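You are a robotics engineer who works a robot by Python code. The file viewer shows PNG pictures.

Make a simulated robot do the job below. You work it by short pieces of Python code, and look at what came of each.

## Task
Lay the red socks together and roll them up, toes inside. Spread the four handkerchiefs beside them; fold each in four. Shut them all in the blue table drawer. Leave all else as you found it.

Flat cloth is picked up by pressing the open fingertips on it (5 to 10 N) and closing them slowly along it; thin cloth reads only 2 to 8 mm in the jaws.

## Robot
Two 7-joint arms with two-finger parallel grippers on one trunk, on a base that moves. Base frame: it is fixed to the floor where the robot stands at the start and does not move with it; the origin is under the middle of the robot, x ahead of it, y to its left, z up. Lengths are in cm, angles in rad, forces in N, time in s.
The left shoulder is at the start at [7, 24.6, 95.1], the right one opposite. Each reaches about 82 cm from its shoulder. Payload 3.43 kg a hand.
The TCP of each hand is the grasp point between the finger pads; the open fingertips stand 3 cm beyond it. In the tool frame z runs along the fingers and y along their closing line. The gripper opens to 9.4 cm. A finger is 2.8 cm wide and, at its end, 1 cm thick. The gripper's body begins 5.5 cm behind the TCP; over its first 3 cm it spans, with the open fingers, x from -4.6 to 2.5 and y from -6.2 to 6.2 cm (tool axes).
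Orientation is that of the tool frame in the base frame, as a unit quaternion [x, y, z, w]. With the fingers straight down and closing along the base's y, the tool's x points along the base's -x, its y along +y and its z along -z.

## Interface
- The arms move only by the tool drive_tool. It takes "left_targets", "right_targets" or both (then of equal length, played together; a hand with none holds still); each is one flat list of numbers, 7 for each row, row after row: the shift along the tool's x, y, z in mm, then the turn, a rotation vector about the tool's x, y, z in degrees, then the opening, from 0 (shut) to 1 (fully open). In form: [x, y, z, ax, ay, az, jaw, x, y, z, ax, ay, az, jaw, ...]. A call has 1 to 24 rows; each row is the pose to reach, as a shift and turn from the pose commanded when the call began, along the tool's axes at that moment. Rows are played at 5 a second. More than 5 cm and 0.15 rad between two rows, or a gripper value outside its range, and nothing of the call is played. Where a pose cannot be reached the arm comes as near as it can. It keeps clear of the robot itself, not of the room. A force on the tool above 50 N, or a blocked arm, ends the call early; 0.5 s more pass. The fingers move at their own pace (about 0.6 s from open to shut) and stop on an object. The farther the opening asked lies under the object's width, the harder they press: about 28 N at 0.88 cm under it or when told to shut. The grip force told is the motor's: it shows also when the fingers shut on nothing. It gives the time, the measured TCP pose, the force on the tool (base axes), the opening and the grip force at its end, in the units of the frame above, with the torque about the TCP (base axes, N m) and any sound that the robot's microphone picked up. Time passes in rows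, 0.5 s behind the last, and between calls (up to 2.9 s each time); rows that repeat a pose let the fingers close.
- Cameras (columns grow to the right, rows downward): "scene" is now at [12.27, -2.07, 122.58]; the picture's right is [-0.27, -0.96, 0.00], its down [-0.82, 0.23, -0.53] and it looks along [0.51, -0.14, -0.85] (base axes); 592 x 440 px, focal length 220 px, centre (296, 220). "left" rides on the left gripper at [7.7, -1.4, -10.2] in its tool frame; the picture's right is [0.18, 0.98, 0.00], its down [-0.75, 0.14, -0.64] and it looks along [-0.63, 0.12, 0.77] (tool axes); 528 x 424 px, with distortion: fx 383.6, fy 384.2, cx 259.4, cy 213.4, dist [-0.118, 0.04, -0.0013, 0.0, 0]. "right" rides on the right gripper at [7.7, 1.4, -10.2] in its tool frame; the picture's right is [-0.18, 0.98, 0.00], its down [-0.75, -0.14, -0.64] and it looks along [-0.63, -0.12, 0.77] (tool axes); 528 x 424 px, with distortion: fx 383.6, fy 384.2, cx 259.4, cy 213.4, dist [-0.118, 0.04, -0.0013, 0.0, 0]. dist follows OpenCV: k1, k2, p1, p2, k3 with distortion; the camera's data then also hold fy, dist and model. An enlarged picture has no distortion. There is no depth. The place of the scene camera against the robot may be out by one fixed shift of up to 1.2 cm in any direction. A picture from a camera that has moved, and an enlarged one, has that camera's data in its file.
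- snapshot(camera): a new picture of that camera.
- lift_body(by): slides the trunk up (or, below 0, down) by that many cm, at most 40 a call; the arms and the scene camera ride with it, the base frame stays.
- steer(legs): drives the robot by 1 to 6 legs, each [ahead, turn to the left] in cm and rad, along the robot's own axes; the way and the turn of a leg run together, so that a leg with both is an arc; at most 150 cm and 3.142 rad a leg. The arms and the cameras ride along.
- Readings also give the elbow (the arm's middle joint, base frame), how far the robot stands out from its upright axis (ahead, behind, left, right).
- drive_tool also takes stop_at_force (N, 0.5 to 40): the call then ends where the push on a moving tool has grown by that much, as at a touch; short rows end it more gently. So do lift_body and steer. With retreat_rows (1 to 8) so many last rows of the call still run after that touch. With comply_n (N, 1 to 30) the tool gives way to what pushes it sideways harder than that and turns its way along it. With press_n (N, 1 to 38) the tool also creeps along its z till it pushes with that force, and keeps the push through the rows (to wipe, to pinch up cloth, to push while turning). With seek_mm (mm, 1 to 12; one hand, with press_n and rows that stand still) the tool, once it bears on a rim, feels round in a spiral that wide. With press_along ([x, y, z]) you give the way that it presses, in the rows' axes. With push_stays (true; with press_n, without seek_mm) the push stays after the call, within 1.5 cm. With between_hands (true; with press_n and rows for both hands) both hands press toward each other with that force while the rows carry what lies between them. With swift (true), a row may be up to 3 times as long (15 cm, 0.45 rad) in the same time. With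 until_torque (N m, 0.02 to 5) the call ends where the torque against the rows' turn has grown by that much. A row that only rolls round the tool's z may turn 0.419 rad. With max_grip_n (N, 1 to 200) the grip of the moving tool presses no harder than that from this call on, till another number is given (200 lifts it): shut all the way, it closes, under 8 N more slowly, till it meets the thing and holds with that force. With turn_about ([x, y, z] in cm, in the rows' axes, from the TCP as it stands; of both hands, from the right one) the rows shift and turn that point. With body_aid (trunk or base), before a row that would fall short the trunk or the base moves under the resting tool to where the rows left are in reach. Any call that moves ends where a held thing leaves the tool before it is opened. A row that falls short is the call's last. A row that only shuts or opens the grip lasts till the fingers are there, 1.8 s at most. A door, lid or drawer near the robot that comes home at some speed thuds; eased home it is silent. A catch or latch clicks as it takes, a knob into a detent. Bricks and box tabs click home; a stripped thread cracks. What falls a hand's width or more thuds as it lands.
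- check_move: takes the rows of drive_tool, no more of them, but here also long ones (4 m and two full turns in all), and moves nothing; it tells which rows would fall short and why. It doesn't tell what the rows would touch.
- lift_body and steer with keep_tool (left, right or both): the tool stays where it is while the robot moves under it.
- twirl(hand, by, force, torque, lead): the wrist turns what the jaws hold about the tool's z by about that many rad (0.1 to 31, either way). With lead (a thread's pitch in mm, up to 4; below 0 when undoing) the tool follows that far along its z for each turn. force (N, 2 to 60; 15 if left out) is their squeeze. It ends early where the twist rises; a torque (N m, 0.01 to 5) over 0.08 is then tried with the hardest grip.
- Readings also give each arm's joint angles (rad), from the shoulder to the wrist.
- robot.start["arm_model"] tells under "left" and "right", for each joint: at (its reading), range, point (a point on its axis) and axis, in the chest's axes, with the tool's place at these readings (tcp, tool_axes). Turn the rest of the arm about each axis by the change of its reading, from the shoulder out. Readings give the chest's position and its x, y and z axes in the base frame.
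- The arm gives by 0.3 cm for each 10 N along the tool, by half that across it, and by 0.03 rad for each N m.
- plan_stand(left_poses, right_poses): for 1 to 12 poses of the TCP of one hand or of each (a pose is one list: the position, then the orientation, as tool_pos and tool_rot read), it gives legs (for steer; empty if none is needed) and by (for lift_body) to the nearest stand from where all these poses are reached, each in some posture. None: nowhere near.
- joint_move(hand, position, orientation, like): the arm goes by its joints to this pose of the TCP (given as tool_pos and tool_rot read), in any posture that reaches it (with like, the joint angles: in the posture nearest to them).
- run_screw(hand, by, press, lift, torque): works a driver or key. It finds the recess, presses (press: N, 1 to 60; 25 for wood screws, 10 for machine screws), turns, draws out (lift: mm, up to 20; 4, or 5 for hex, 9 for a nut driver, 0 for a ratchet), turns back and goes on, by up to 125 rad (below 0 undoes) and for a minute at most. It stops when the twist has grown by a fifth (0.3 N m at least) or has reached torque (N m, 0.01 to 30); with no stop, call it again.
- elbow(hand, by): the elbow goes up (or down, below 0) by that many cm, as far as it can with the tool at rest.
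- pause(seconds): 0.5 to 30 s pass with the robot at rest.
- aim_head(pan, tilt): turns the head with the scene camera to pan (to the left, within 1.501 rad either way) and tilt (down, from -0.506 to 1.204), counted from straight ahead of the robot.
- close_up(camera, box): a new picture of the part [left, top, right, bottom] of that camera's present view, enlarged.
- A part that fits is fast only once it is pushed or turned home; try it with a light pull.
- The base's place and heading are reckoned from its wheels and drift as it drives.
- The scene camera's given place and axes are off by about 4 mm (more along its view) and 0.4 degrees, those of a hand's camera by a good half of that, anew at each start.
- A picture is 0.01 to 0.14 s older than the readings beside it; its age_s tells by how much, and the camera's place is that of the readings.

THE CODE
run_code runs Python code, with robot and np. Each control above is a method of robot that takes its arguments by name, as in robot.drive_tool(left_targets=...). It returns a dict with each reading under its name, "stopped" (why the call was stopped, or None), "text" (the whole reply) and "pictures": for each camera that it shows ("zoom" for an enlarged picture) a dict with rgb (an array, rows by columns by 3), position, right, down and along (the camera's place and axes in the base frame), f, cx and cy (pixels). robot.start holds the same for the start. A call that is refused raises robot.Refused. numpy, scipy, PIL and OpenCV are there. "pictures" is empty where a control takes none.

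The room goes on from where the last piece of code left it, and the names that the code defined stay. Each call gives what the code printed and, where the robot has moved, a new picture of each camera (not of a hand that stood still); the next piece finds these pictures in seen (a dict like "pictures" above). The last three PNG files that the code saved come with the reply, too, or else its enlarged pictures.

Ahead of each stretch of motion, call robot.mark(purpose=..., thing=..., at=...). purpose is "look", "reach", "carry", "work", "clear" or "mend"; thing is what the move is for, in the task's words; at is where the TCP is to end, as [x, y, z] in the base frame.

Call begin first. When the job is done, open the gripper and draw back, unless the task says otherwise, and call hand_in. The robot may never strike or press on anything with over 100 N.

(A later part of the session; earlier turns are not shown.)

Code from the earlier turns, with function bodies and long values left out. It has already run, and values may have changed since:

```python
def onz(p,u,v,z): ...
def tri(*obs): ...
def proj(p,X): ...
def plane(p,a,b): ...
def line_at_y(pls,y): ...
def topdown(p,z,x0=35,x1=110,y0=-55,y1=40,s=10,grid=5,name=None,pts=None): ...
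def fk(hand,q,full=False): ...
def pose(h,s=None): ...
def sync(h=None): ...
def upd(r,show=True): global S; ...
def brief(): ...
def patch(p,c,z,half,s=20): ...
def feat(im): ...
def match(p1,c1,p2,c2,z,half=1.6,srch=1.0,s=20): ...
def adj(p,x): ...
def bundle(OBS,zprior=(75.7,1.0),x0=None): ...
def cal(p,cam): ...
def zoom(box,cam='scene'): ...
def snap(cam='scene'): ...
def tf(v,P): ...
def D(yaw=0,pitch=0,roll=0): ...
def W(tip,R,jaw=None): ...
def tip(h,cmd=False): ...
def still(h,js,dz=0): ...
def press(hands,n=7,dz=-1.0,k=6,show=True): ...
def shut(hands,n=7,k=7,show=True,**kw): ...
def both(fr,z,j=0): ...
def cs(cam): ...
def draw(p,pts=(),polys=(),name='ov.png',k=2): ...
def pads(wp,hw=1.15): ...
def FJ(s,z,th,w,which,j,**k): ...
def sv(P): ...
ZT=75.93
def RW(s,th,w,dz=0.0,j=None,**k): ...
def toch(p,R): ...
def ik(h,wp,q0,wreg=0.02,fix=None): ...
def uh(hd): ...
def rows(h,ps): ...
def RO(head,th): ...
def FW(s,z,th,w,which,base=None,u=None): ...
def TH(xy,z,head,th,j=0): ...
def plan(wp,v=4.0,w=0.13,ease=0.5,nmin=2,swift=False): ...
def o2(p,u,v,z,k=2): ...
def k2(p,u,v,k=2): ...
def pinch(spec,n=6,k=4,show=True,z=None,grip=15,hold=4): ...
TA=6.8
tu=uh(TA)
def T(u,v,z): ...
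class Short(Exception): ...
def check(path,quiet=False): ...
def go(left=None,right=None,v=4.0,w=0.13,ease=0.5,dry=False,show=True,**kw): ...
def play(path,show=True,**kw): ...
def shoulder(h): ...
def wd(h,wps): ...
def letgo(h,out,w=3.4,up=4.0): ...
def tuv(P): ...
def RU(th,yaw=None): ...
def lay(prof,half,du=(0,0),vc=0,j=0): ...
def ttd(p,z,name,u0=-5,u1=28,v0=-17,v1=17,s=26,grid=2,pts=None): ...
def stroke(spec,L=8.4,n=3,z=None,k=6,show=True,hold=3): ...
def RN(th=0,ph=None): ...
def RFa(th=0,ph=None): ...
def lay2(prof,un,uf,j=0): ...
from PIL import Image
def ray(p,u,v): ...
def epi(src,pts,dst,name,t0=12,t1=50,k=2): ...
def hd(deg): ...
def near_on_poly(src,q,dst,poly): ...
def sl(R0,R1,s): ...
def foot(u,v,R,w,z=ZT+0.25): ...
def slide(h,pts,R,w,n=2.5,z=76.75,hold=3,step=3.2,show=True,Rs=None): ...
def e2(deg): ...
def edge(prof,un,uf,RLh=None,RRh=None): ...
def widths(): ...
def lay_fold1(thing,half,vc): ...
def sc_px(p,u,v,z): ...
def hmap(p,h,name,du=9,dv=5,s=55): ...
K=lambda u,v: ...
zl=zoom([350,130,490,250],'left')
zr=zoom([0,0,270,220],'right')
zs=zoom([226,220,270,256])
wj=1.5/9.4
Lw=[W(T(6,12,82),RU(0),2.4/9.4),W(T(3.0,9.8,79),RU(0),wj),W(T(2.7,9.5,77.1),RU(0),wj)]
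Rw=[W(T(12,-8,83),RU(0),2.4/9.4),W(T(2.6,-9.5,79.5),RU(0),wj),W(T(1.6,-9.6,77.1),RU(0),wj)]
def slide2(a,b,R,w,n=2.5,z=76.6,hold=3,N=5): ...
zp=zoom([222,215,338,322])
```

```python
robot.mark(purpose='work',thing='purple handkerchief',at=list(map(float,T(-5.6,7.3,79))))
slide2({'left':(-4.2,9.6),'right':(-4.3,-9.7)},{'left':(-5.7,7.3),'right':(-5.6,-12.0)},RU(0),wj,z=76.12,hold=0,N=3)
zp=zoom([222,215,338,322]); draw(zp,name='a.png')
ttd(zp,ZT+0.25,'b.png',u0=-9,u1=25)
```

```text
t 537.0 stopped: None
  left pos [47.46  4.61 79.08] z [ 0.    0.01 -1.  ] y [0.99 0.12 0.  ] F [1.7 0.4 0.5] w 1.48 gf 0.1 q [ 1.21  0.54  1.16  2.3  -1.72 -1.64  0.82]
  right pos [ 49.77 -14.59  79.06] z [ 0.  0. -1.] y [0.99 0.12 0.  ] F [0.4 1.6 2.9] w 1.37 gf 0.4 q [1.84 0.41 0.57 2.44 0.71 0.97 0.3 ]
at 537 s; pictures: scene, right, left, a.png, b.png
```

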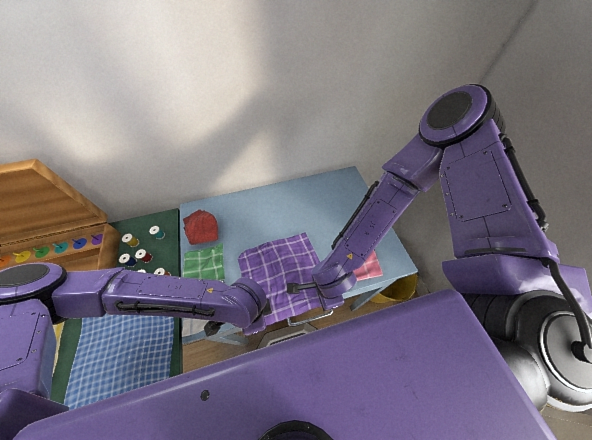

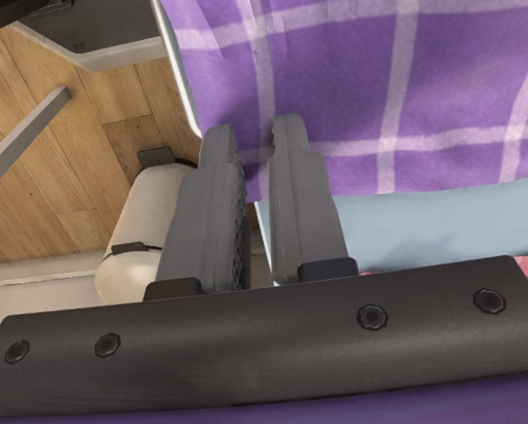

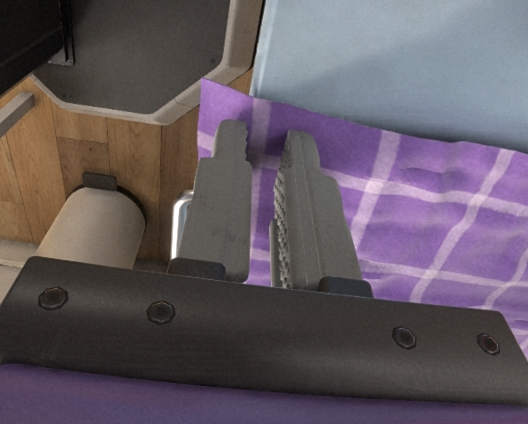

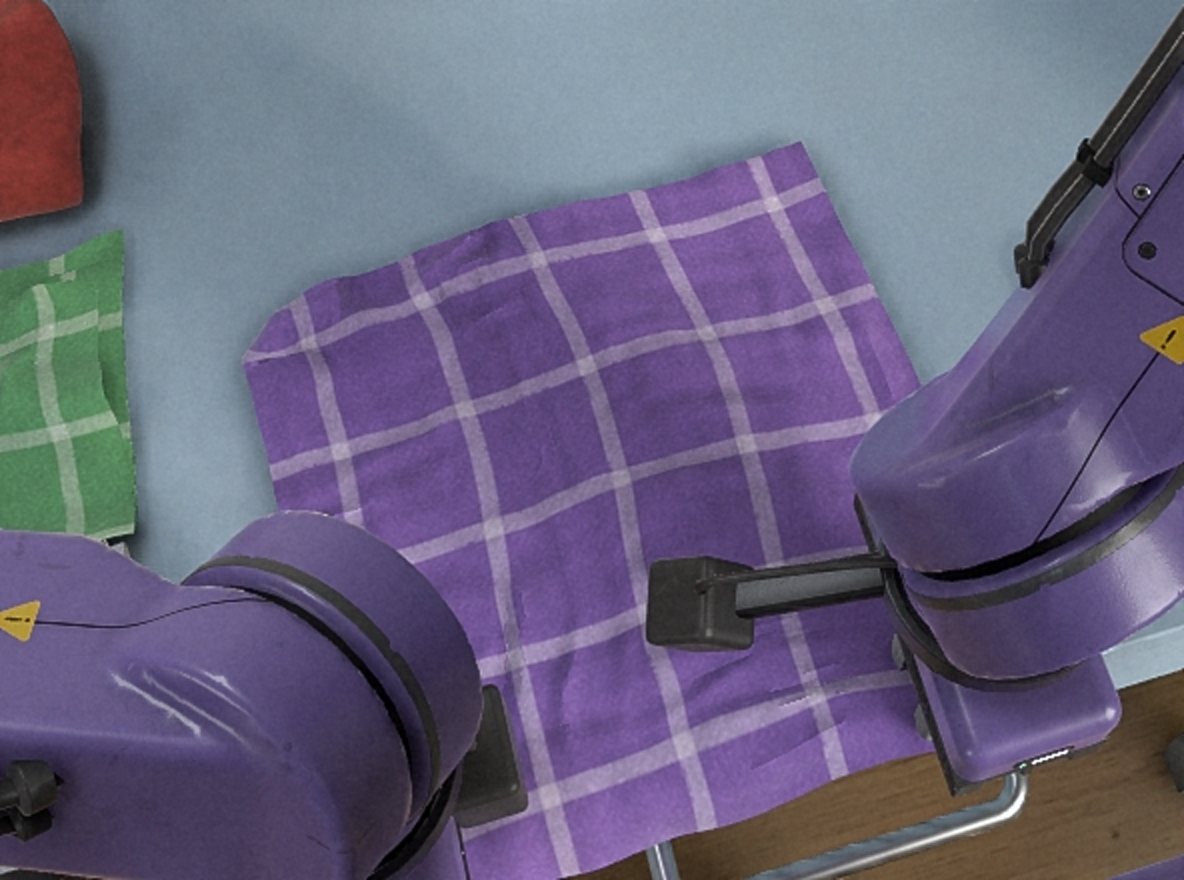

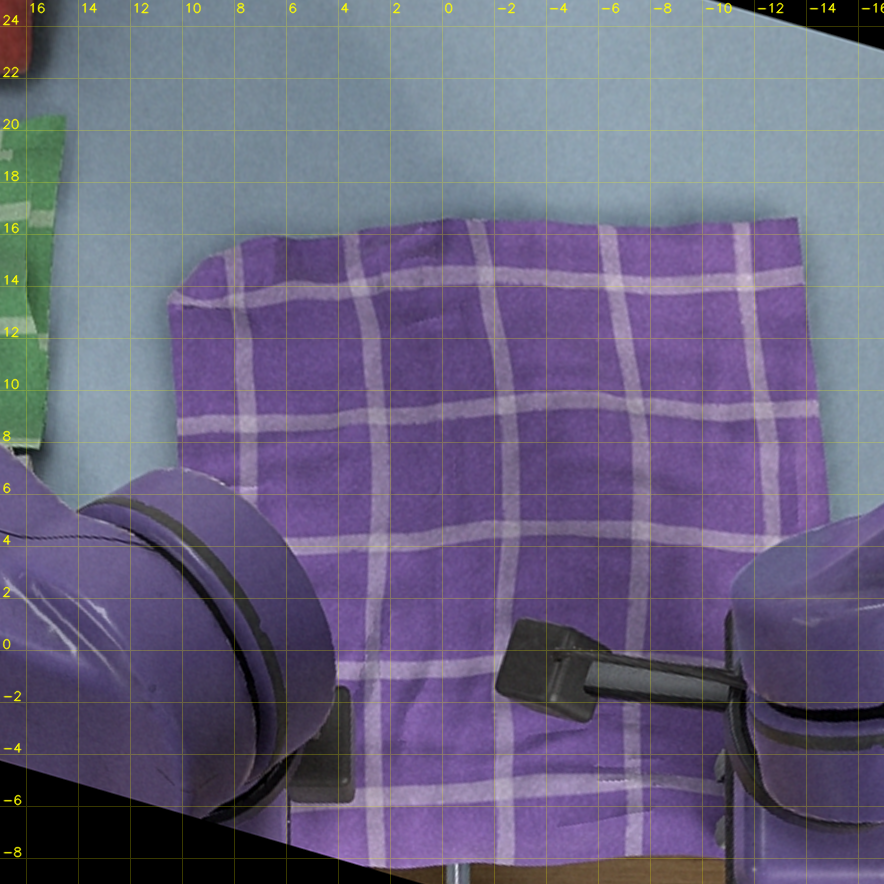

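```python
robot.mark(purpose='reach',thing='purple handkerchief',at=list(map(float,T(3.9,8.8,80.4))))
w37=3.7/9.4
Lw=[W(T(-5.4,7.4,78),RU(0),wj),W(T(-1,8.2,79.8),RU(0),3/9.4),W(T(3.5,8.8,78.8),RU(0),w37),W(T(3.9,8.8,77.5),RU(0),w37)]
Rw=[W(T(-5.3,-12.1,78),RU(0),wj),W(T(-1,-13,79.8),RU(0),3/9.4),W(T(3.5,-13.5,78.8),RU(0),w37),W(T(3.9,-13.6,77.5),RU(0),w37)]
go(left=Lw,right=Rw,v=[1.5,2.5,2.5,1.2])
pl=snap('left');pr=snap('right')
a=hmap(pl,'left','a.png',du=14,dv=5,s=32);b=hmap(pr,'right','b.png',du=14,dv=5,s=32)
A=np.hstack([np.array(Image.open('a.png')),np.array(Image.open('b.png'))]);Image.fromarray(A).save('a.png')
zp=zoom([222,215,338,322]); ttd(zp,ZT+0.25,'b.png',u0=-10,u1=20)
print(tuv(tip('left')),tuv(tip('right')))
```

```text
t 539.2 stopped: None
  left pos [56.95  7.23 80.4 ] z [-0.01 -0.   -1.  ] y [ 0.99  0.12 -0.01] F [1.1 0.1 1.1] w 3.66 gf 0.0 q [ 1.28  0.63  1.28  2.12 -1.55 -1.57  0.48]
  right pos [ 59.54 -15.06  80.39] z [ 0.  0. -1.] y [0.99 0.12 0.  ] F [-0.5  1.9 -0.5] w 3.59 gf 0.1 q [ 1.97  0.49  0.56  2.24  1.11  0.84 -0.13]
[ 4.    8.81 77.4 ] [  3.95 -13.62  77.39]
at 539 s; pictures: scene, right, left, a.png, b.png
```

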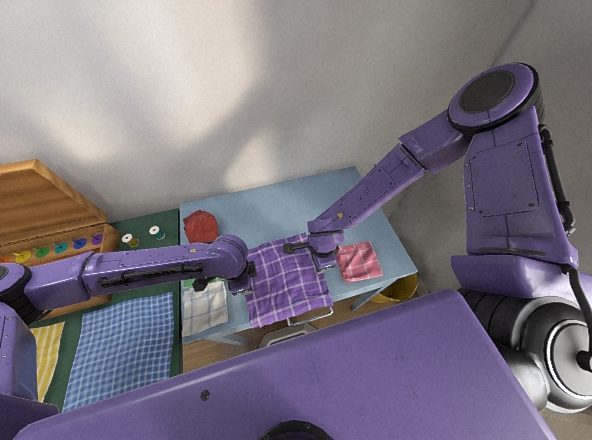

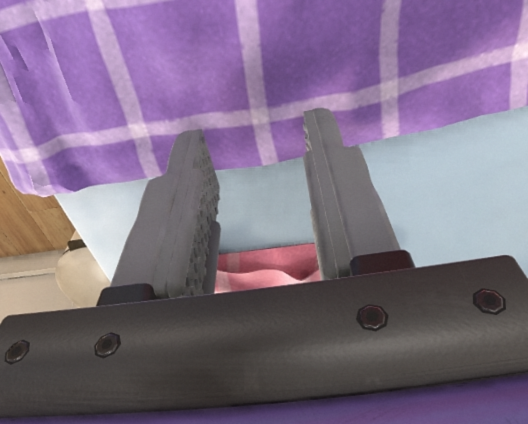

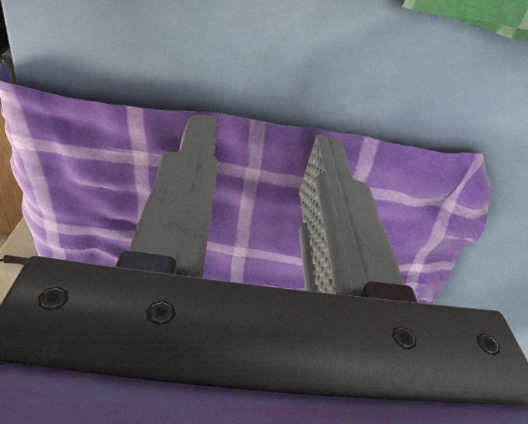

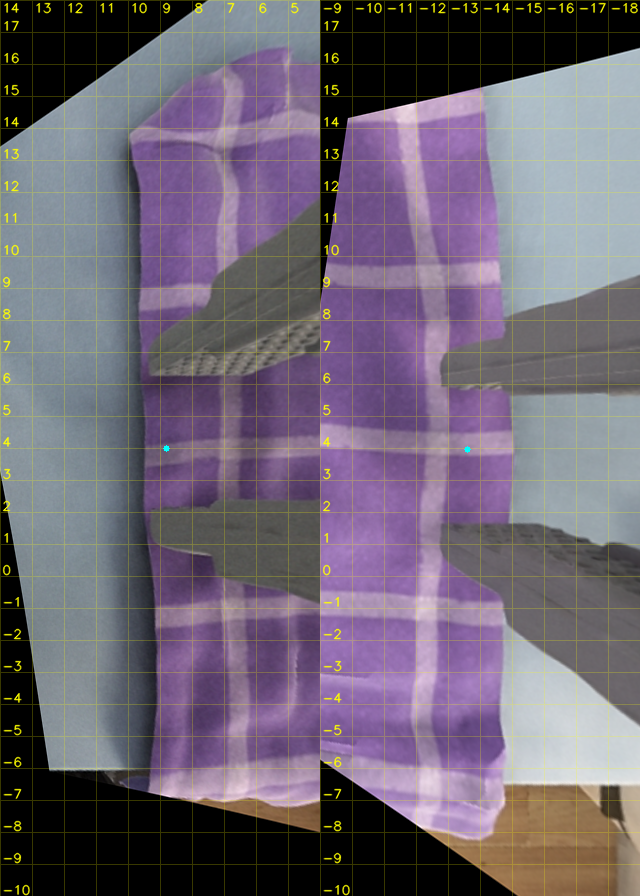

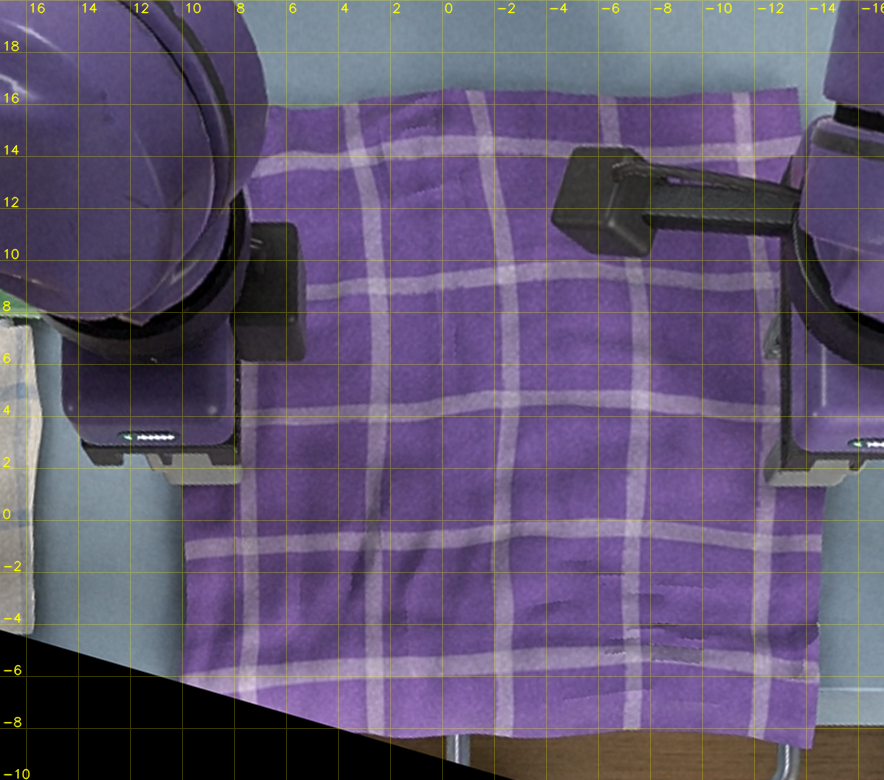

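```python
robot.mark(purpose='reach',thing='purple handkerchief',at=list(map(float,T(3.7,8.55,79))))
pinch({'left':(T(3.68,8.55,0),RU(0),3.7,(0,0)),'right':(T(3.97,-13.65,0),RU(0),3.7,(0,0))},n=8,k=5,z=ZT+0.55)
print(widths())
pl=snap('left');pr=snap('right')
a=hmap(pl,'left','a.png',du=13,dv=5,s=34);b=hmap(pr,'right','b.png',du=13,dv=5,s=34)
A=np.hstack([np.array(Image.open('a.png')),np.array(Image.open('b.png'))]);Image.fromarray(A).save('a.png')
zp=zoom([222,215,338,322]); ttd(zp,ZT+0.25,'b.png',u0=-10,u1=20)
print(tuv(tip('left')),tuv(tip('right')))
```

```text
t 543.1 stopped: None
  left pos [56.63  6.89 79.06] z [-0.   -0.01 -1.  ] y [ 0.99  0.12 -0.  ] F [-0.7 -0.1  7.9] w 0.22 gf 14.6 q [ 1.26  0.61  1.26  2.1  -1.6  -1.53  0.48]
  right pos [ 59.51 -15.04  79.05] z [ 0. -0. -1.] y [0.99 0.12 0.  ] F [0.2 0.4 8. ] w 0.22 gf 14.2 q [ 1.93  0.47  0.55  2.21  1.08  0.83 -0.1 ]
(0.22, 0.22)
[ 3.66  8.5  76.06] [  3.94 -13.61  76.05]
at 543 s; pictures: scene, right, left, a.png, b.png
```

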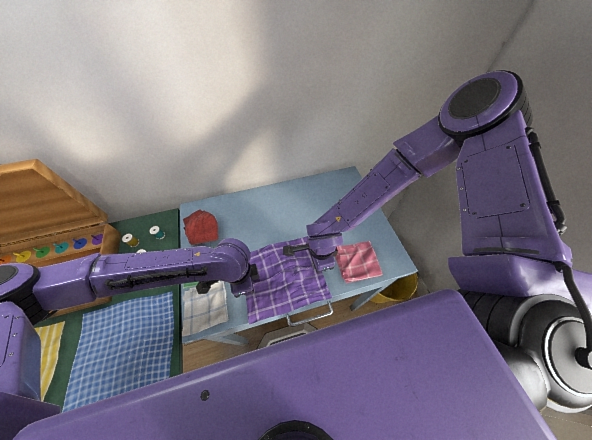

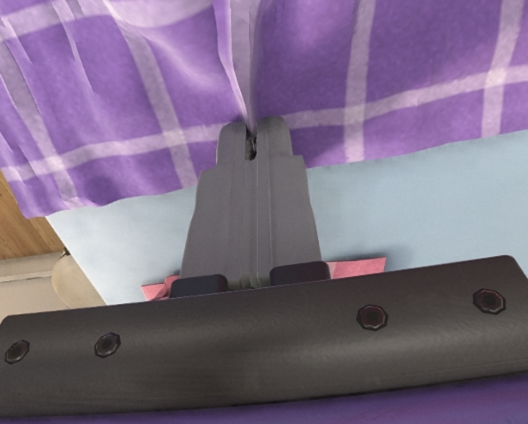

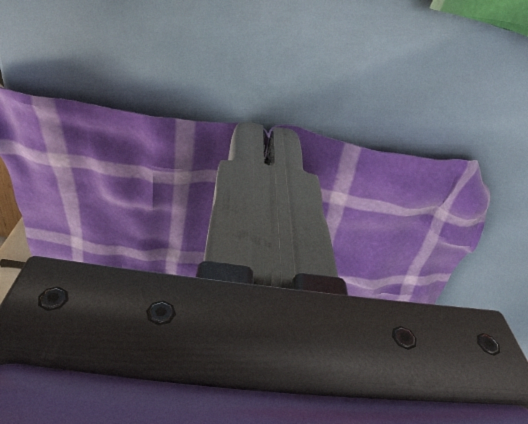

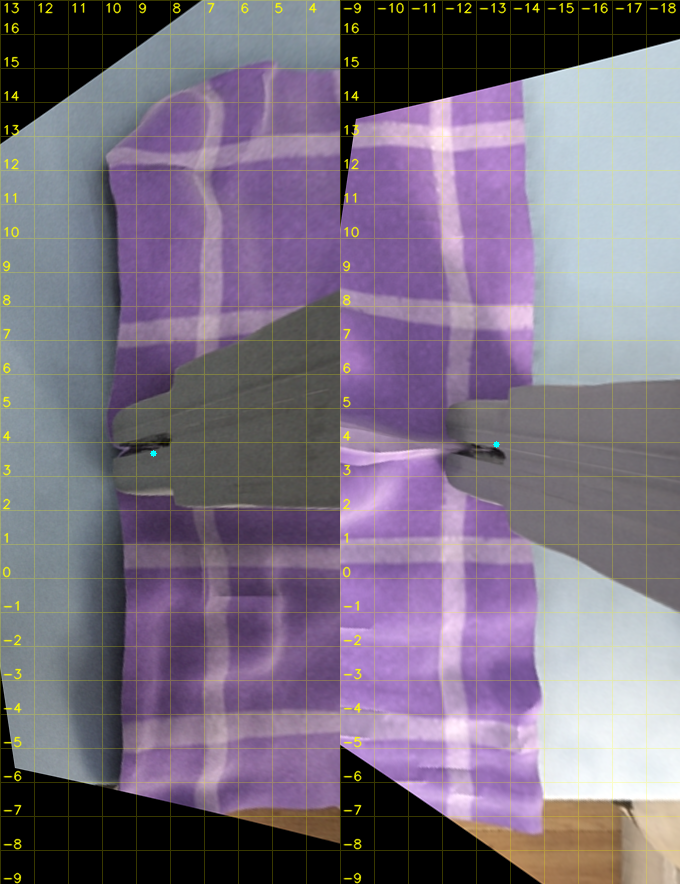

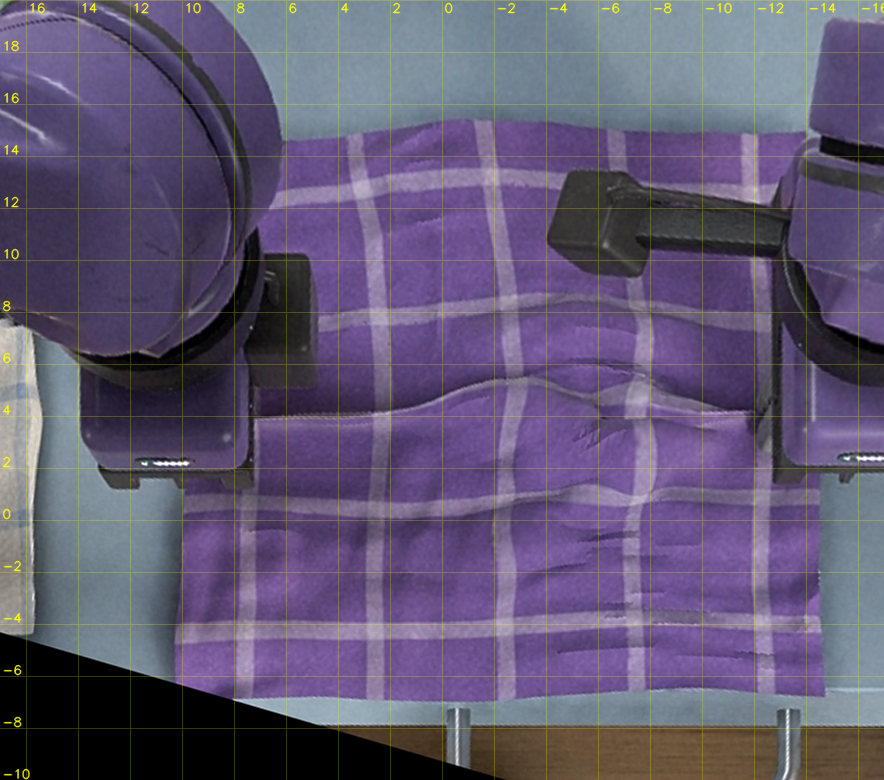

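```python
robot.mark(purpose='work',thing='purple handkerchief',at=list(map(float,T(18,9.6,92))))
prof=[(4.0,79.5,-2.5),(5.2,85.5,-2.3),(10,89.3,-1.9),(18,89.2,-1.4)]
Lw=[W(T(u_,vc_+11.1,z_),RU(0),0) for u_,z_,vc_ in prof]; Rw=[W(T(u_,vc_-11.1,z_),RU(0),0) for u_,z_,vc_ in prof]
go(left=Lw,right=Rw,v=[2.5,3.5,3.5,3])
print(widths())
zp=zoom([215,190,338,300]); draw(zp,name='a.png')
zl=zoom([120,60,440,330],'left'); draw(zl,name='b.png')
```

```text
t 545.5 stopped: None
  left pos [70.77  9.88 91.87] z [-0.  0. -1.] y [0.99 0.12 0.  ] F [1.  0.7 0.4] w 0.22 gf 14.9 q [ 1.52  0.59  1.45  1.8  -1.11 -1.73  0.18]
  right pos [ 73.46 -12.33  91.88] z [-0.01 -0.   -1.  ] y [ 0.99  0.12 -0.01] F [-0.1  0.8 -0.7] w 0.22 gf 14.1 q [ 2.12  0.5   0.74  1.87  1.65  1.13 -0.85]
(0.22, 0.22)
at 546 s; pictures: scene, right, left, a.png, b.png
```

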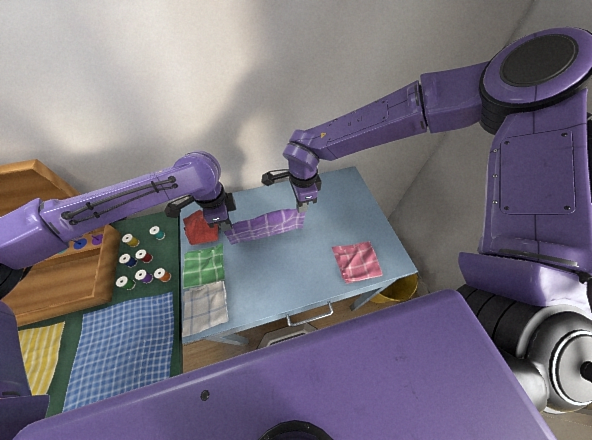

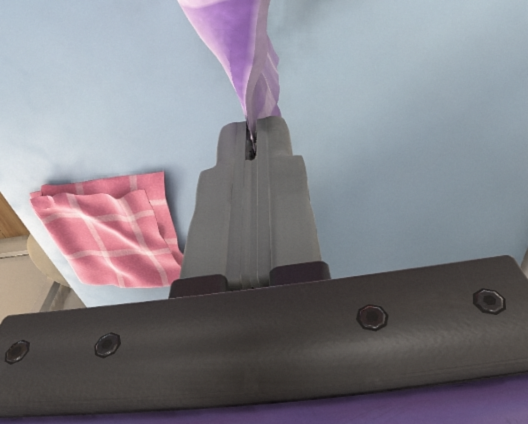

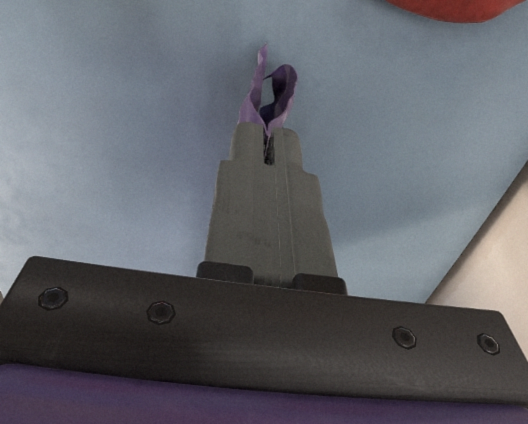

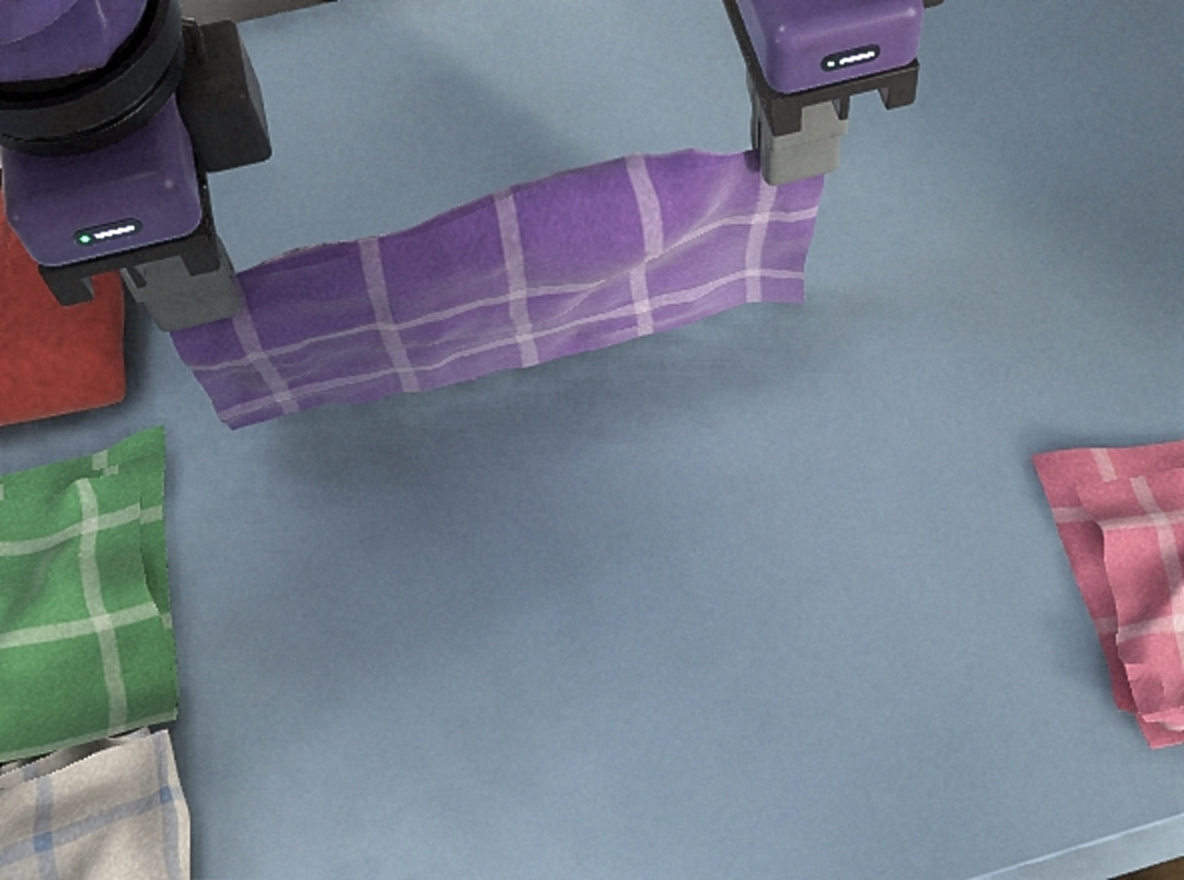

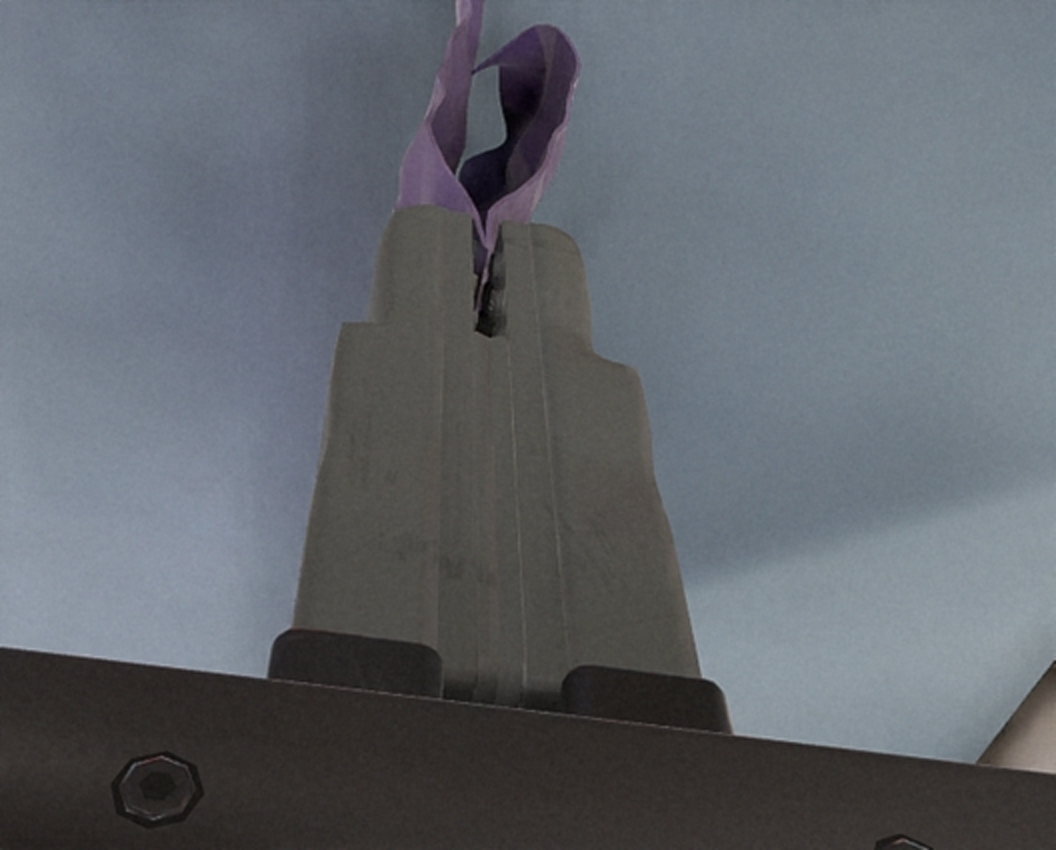

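```python
zl=zoom([225,25,315,135],'left'); draw(zl,name='a.png')
pl=snap('left')
for nm,(x,y) in dict(near_corner=(265,41),tip=(263,78),outer=(286,64),bulge=(297,75)).items():
    o,d=ray(pl,x,y)
    print(nm,[np.round(tuv(o+d*((z-o[2])/d[2])),1) for z in (78,80,82,84)])
```

```text
near_corner [array([18.2, 10.9, 78. ]), array([18.1, 11.4, 80. ]), array([18., 12., 82.]), array([17.8, 12.5, 84. ])]
tip [array([18.5,  8.7, 78. ]), array([18.4,  9.4, 80. ]), array([18.2, 10.2, 82. ]), array([18.1, 10.9, 84. ])]
outer [array([19.8,  9.8, 78. ]), array([19.5, 10.5, 80. ]), array([19.2, 11.1, 82. ]), array([19. , 11.7, 84. ])]
bulge [array([20.6,  9.3, 78. ]), array([20.3, 10. , 80. ]), array([19.9, 10.7, 82. ]), array([19.6, 11.3, 84. ])]
at 546 s; pictures: a.png
```

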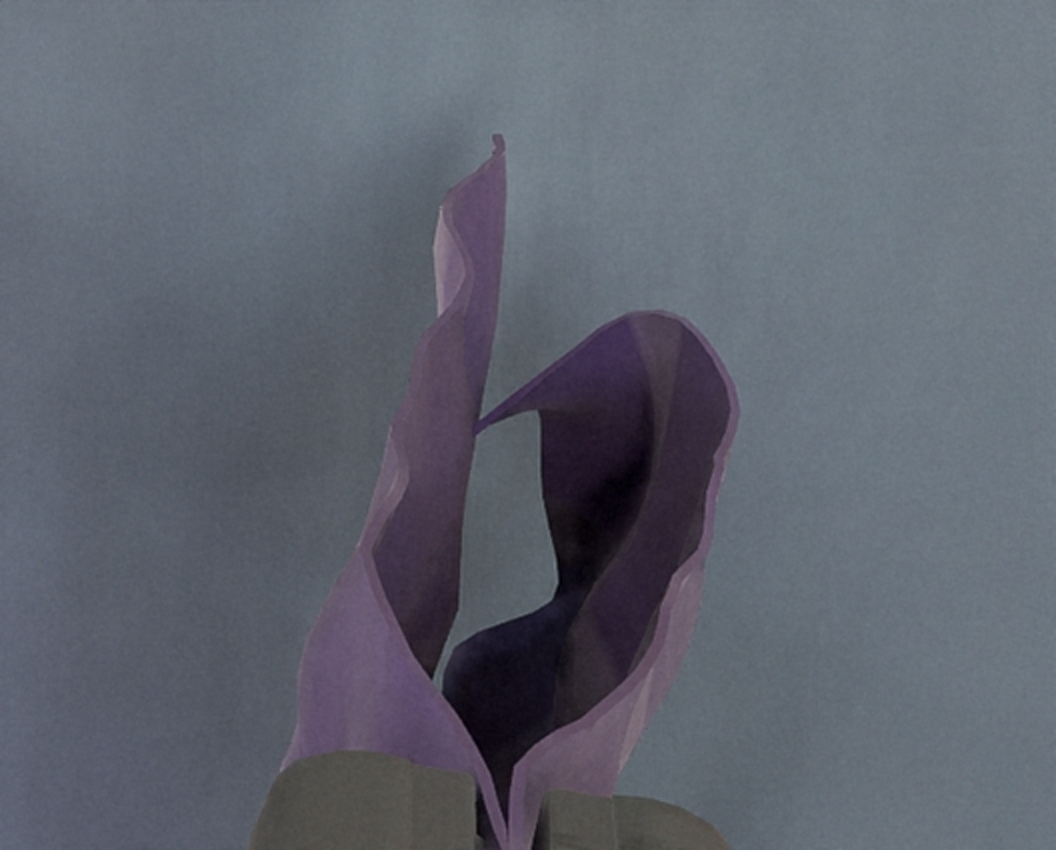

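```python
robot.mark(purpose='work',thing='purple handkerchief',at=list(map(float,T(1.5,9.7,92))))
wp=lay([(10,89.3,3),(1.5,89,7)],11.1,vc=-1.4)
print(wd('left',wp['left']),wd('right',wp['right']))
go(**wp,v=[4.6,4.6],ease=0.2)
print(widths())
zl=zoom([205,5,335,165],'left'); draw(zl,name='a.png')
```

```text
[37.4 31.5] [35.36 28.99]
t 547.8 stopped: None
  left pos [54.81  7.92 91.67] z [-0.13 -0.02 -0.99] y [ 0.98  0.12 -0.13] F [2.1 0.6 0.6] w 0.22 gf 14.5 q [ 1.54  0.71  1.38  2.29 -1.07 -1.72  0.53]
  right pos [ 57.45 -14.33  91.72] z [-0.13 -0.01 -0.99] y [ 0.98  0.12 -0.13] F [-0.2  1.4 -0.4] w 0.22 gf 14.5 q [ 2.27  0.63  0.69  2.38  1.57  1.08 -0.52]
(0.22, 0.22)
at 549 s; pictures: scene, right, left, a.png
```

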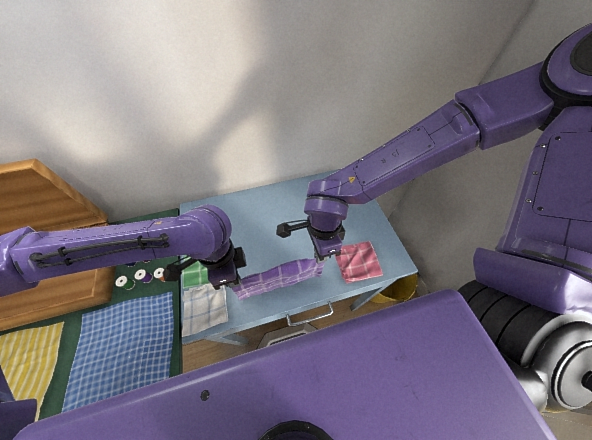

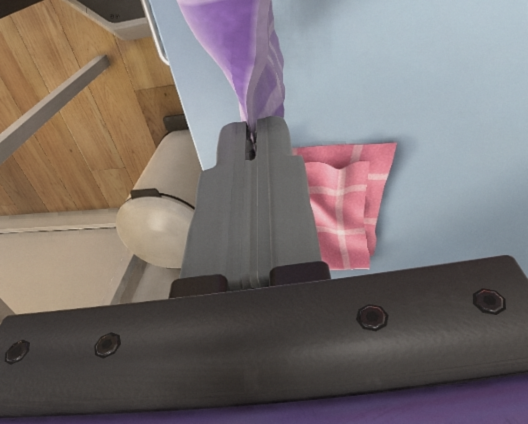

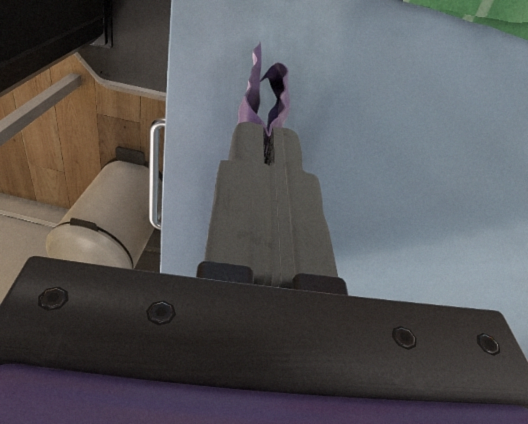

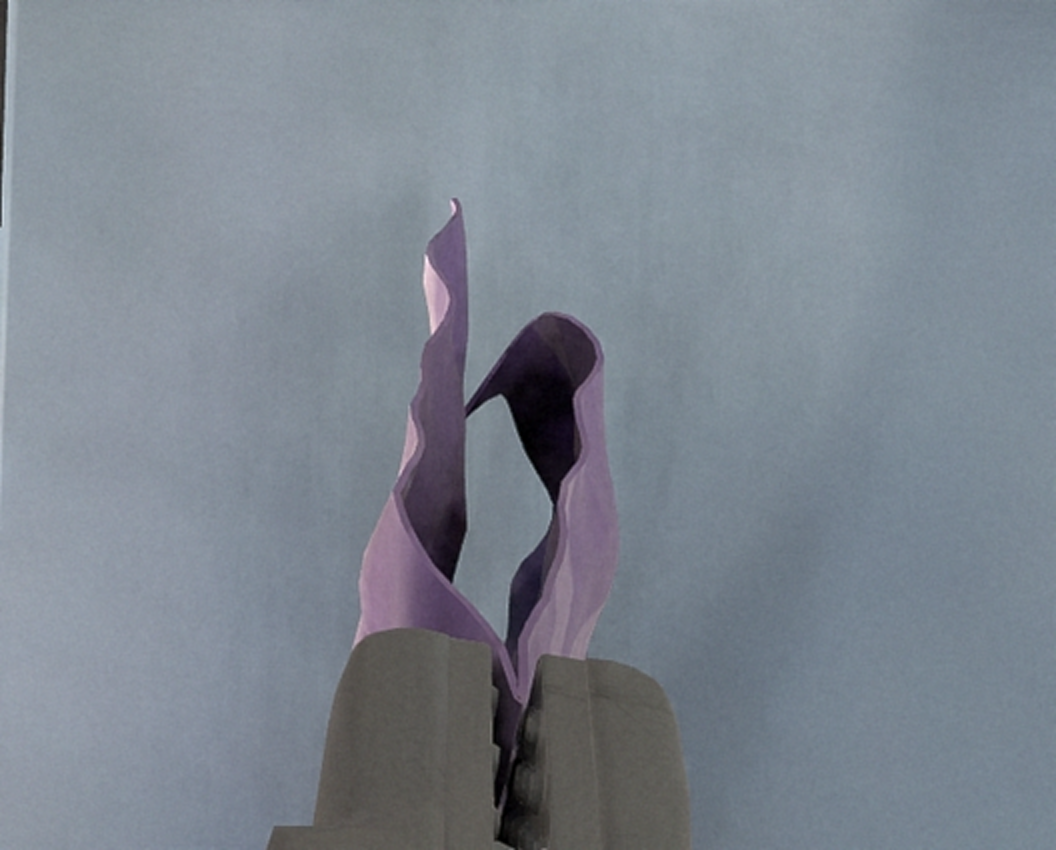

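```python
robot.mark(purpose='work',thing='purple handkerchief',at=list(map(float,T(14.6,9.7,79.5))))
go(**lay([(2.6,86.7,7),(6.0,84.5,8),(10.2,80.6,14),(13.2,77.9,20),(14.6,76.75,24)],11.1,vc=-1.4),v=[2.5,3,3,2.5,1.5])
print(widths())
zp=zoom([222,215,338,312]); draw(zp,name='a.png')
pl=snap('left'); draw(pl,name='b.png')
```

```text
t 552.8 stopped: None
  left pos [68.57  9.59 79.14] z [-0.41 -0.05 -0.91] y [ 0.9   0.11 -0.41] F [2.4 2.9 2.4] w 0.22 gf 14.0 q [ 1.26  0.4   1.41  1.35 -0.89 -1.78 -0.08]
  right pos [ 71.24 -12.57  79.17] z [-0.41 -0.05 -0.91] y [ 0.91  0.11 -0.41] F [-0.6  0.9 -0.2] w 0.22 gf 14.6 q [ 1.69  0.34  0.76  1.42  1.85  1.33 -1.24]
(0.22, 0.22)
at 553 s; pictures: scene, right, left, a.png, b.png
```

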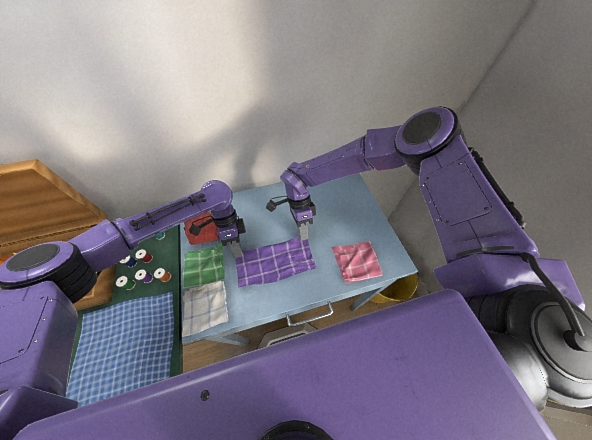

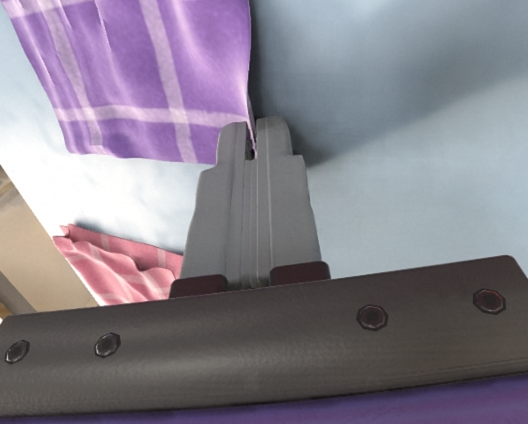

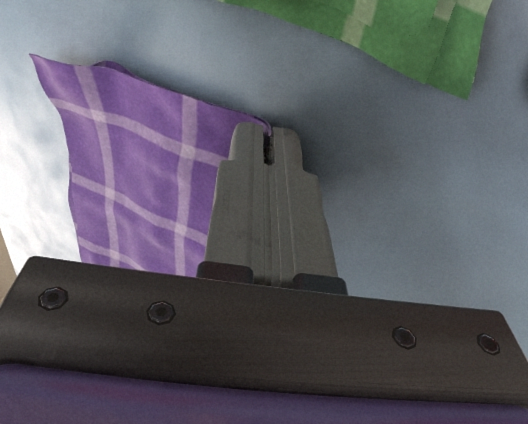

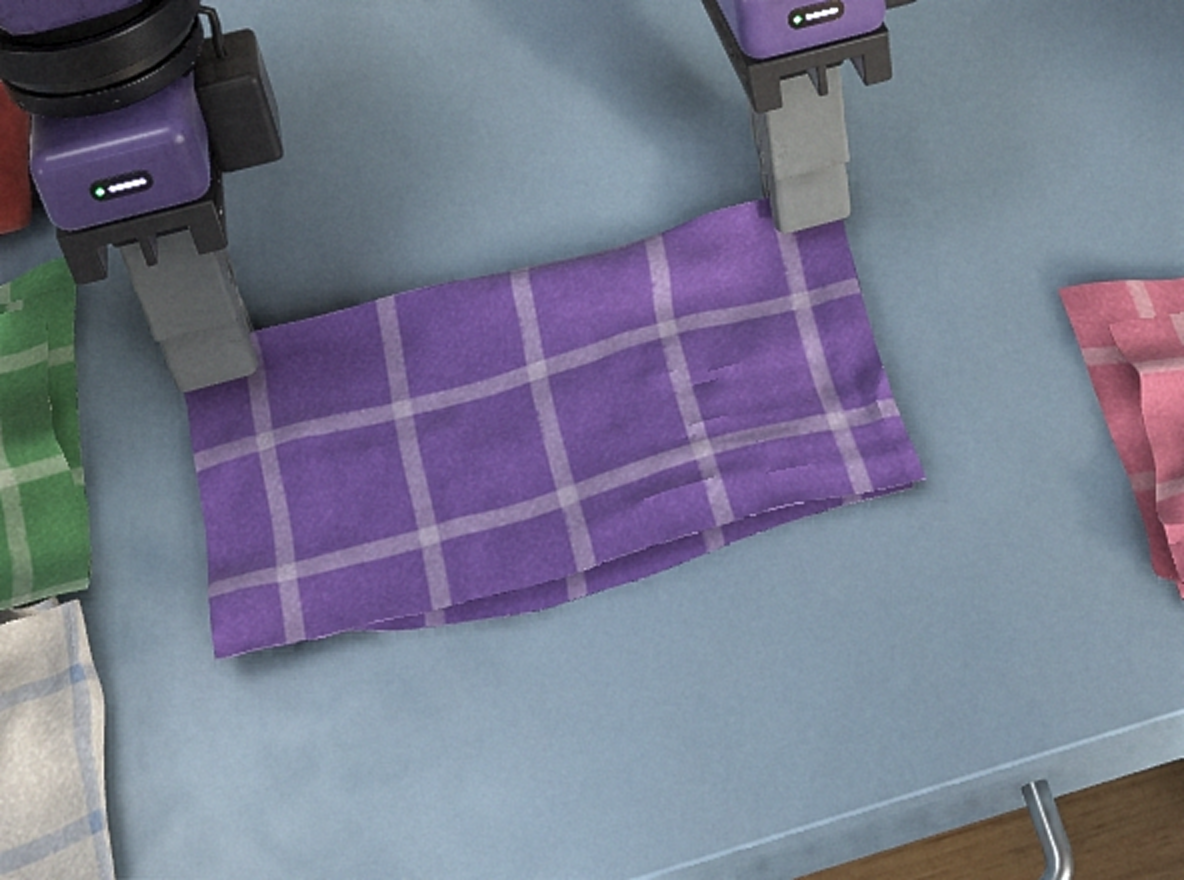

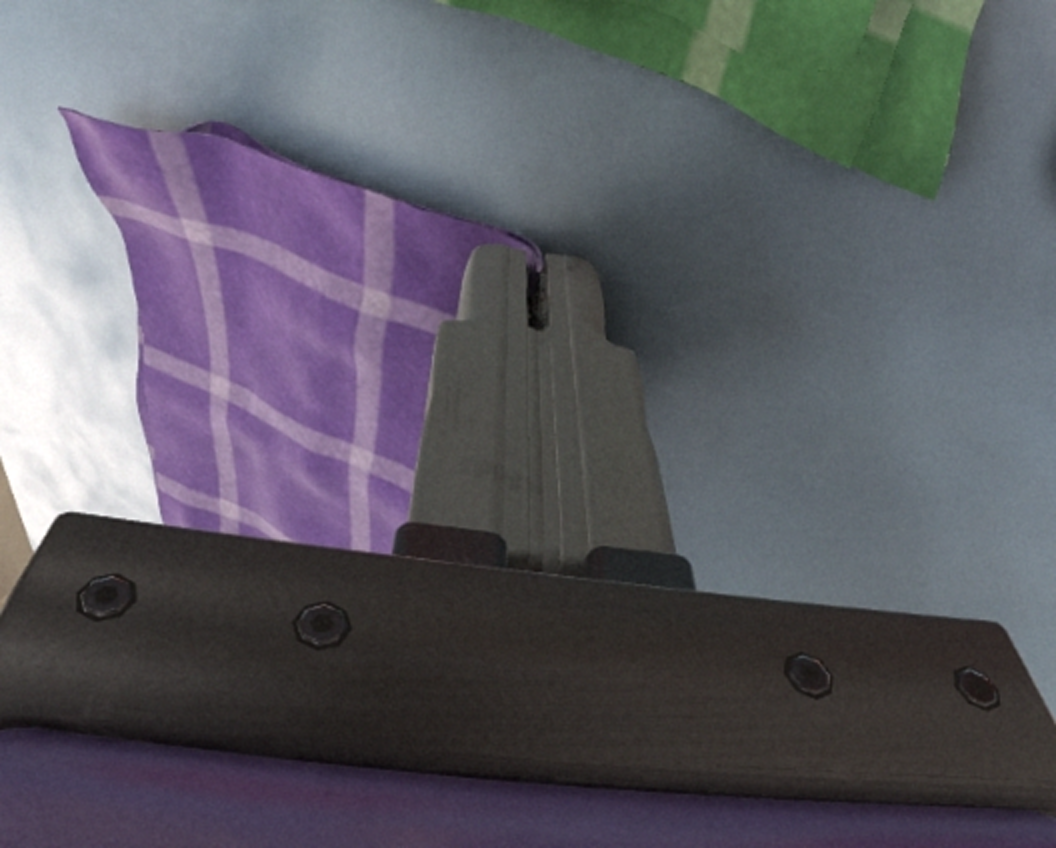

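```python
rel=lay([(14.9,77.1,22,2.0),(16.0,77.7,18,3.6),(16.2,81,8,3.6)],11.1,vc=-1.4)
rel['left']+=[W(T(4,10,83),D(TA-35),3.0/9.4)]
rel['right']+=[W(T(17,-14,86),D(TA-130),3.7/9.4)]
robot.mark(purpose='clear',thing='purple handkerchief',at=list(map(float,rel['left'][-1][0])))
go(**rel,v=[1,1,2.5,4],w=0.15)
zp=zoom([222,215,338,312]); ttd(zp,ZT+0.25,'b.png',u0=-2,u1=22)
pl=snap('left'); draw(pl,name='a.png')
```

```text
t 555.6 stopped: None
  left pos [56.82  8.49 85.66] z [-0.01  0.   -1.  ] y [ 0.46  0.89 -0.  ] F [1.1 0.3 0.4] w 3.03 gf 0.0 q [ 1.5   0.68  1.23  2.23 -1.4  -1.55  1.46]
  right pos [ 72.7  -13.99  88.64] z [-0.    0.01 -1.  ] y [ 0.84 -0.55 -0.01] F [-0.6  1.4 -1.3] w 3.59 gf 0.1 q [ 2.1   0.51  0.67  1.9   1.64  1.02 -0.1 ]
at 556 s; pictures: scene, right, left, b.png, a.png
```

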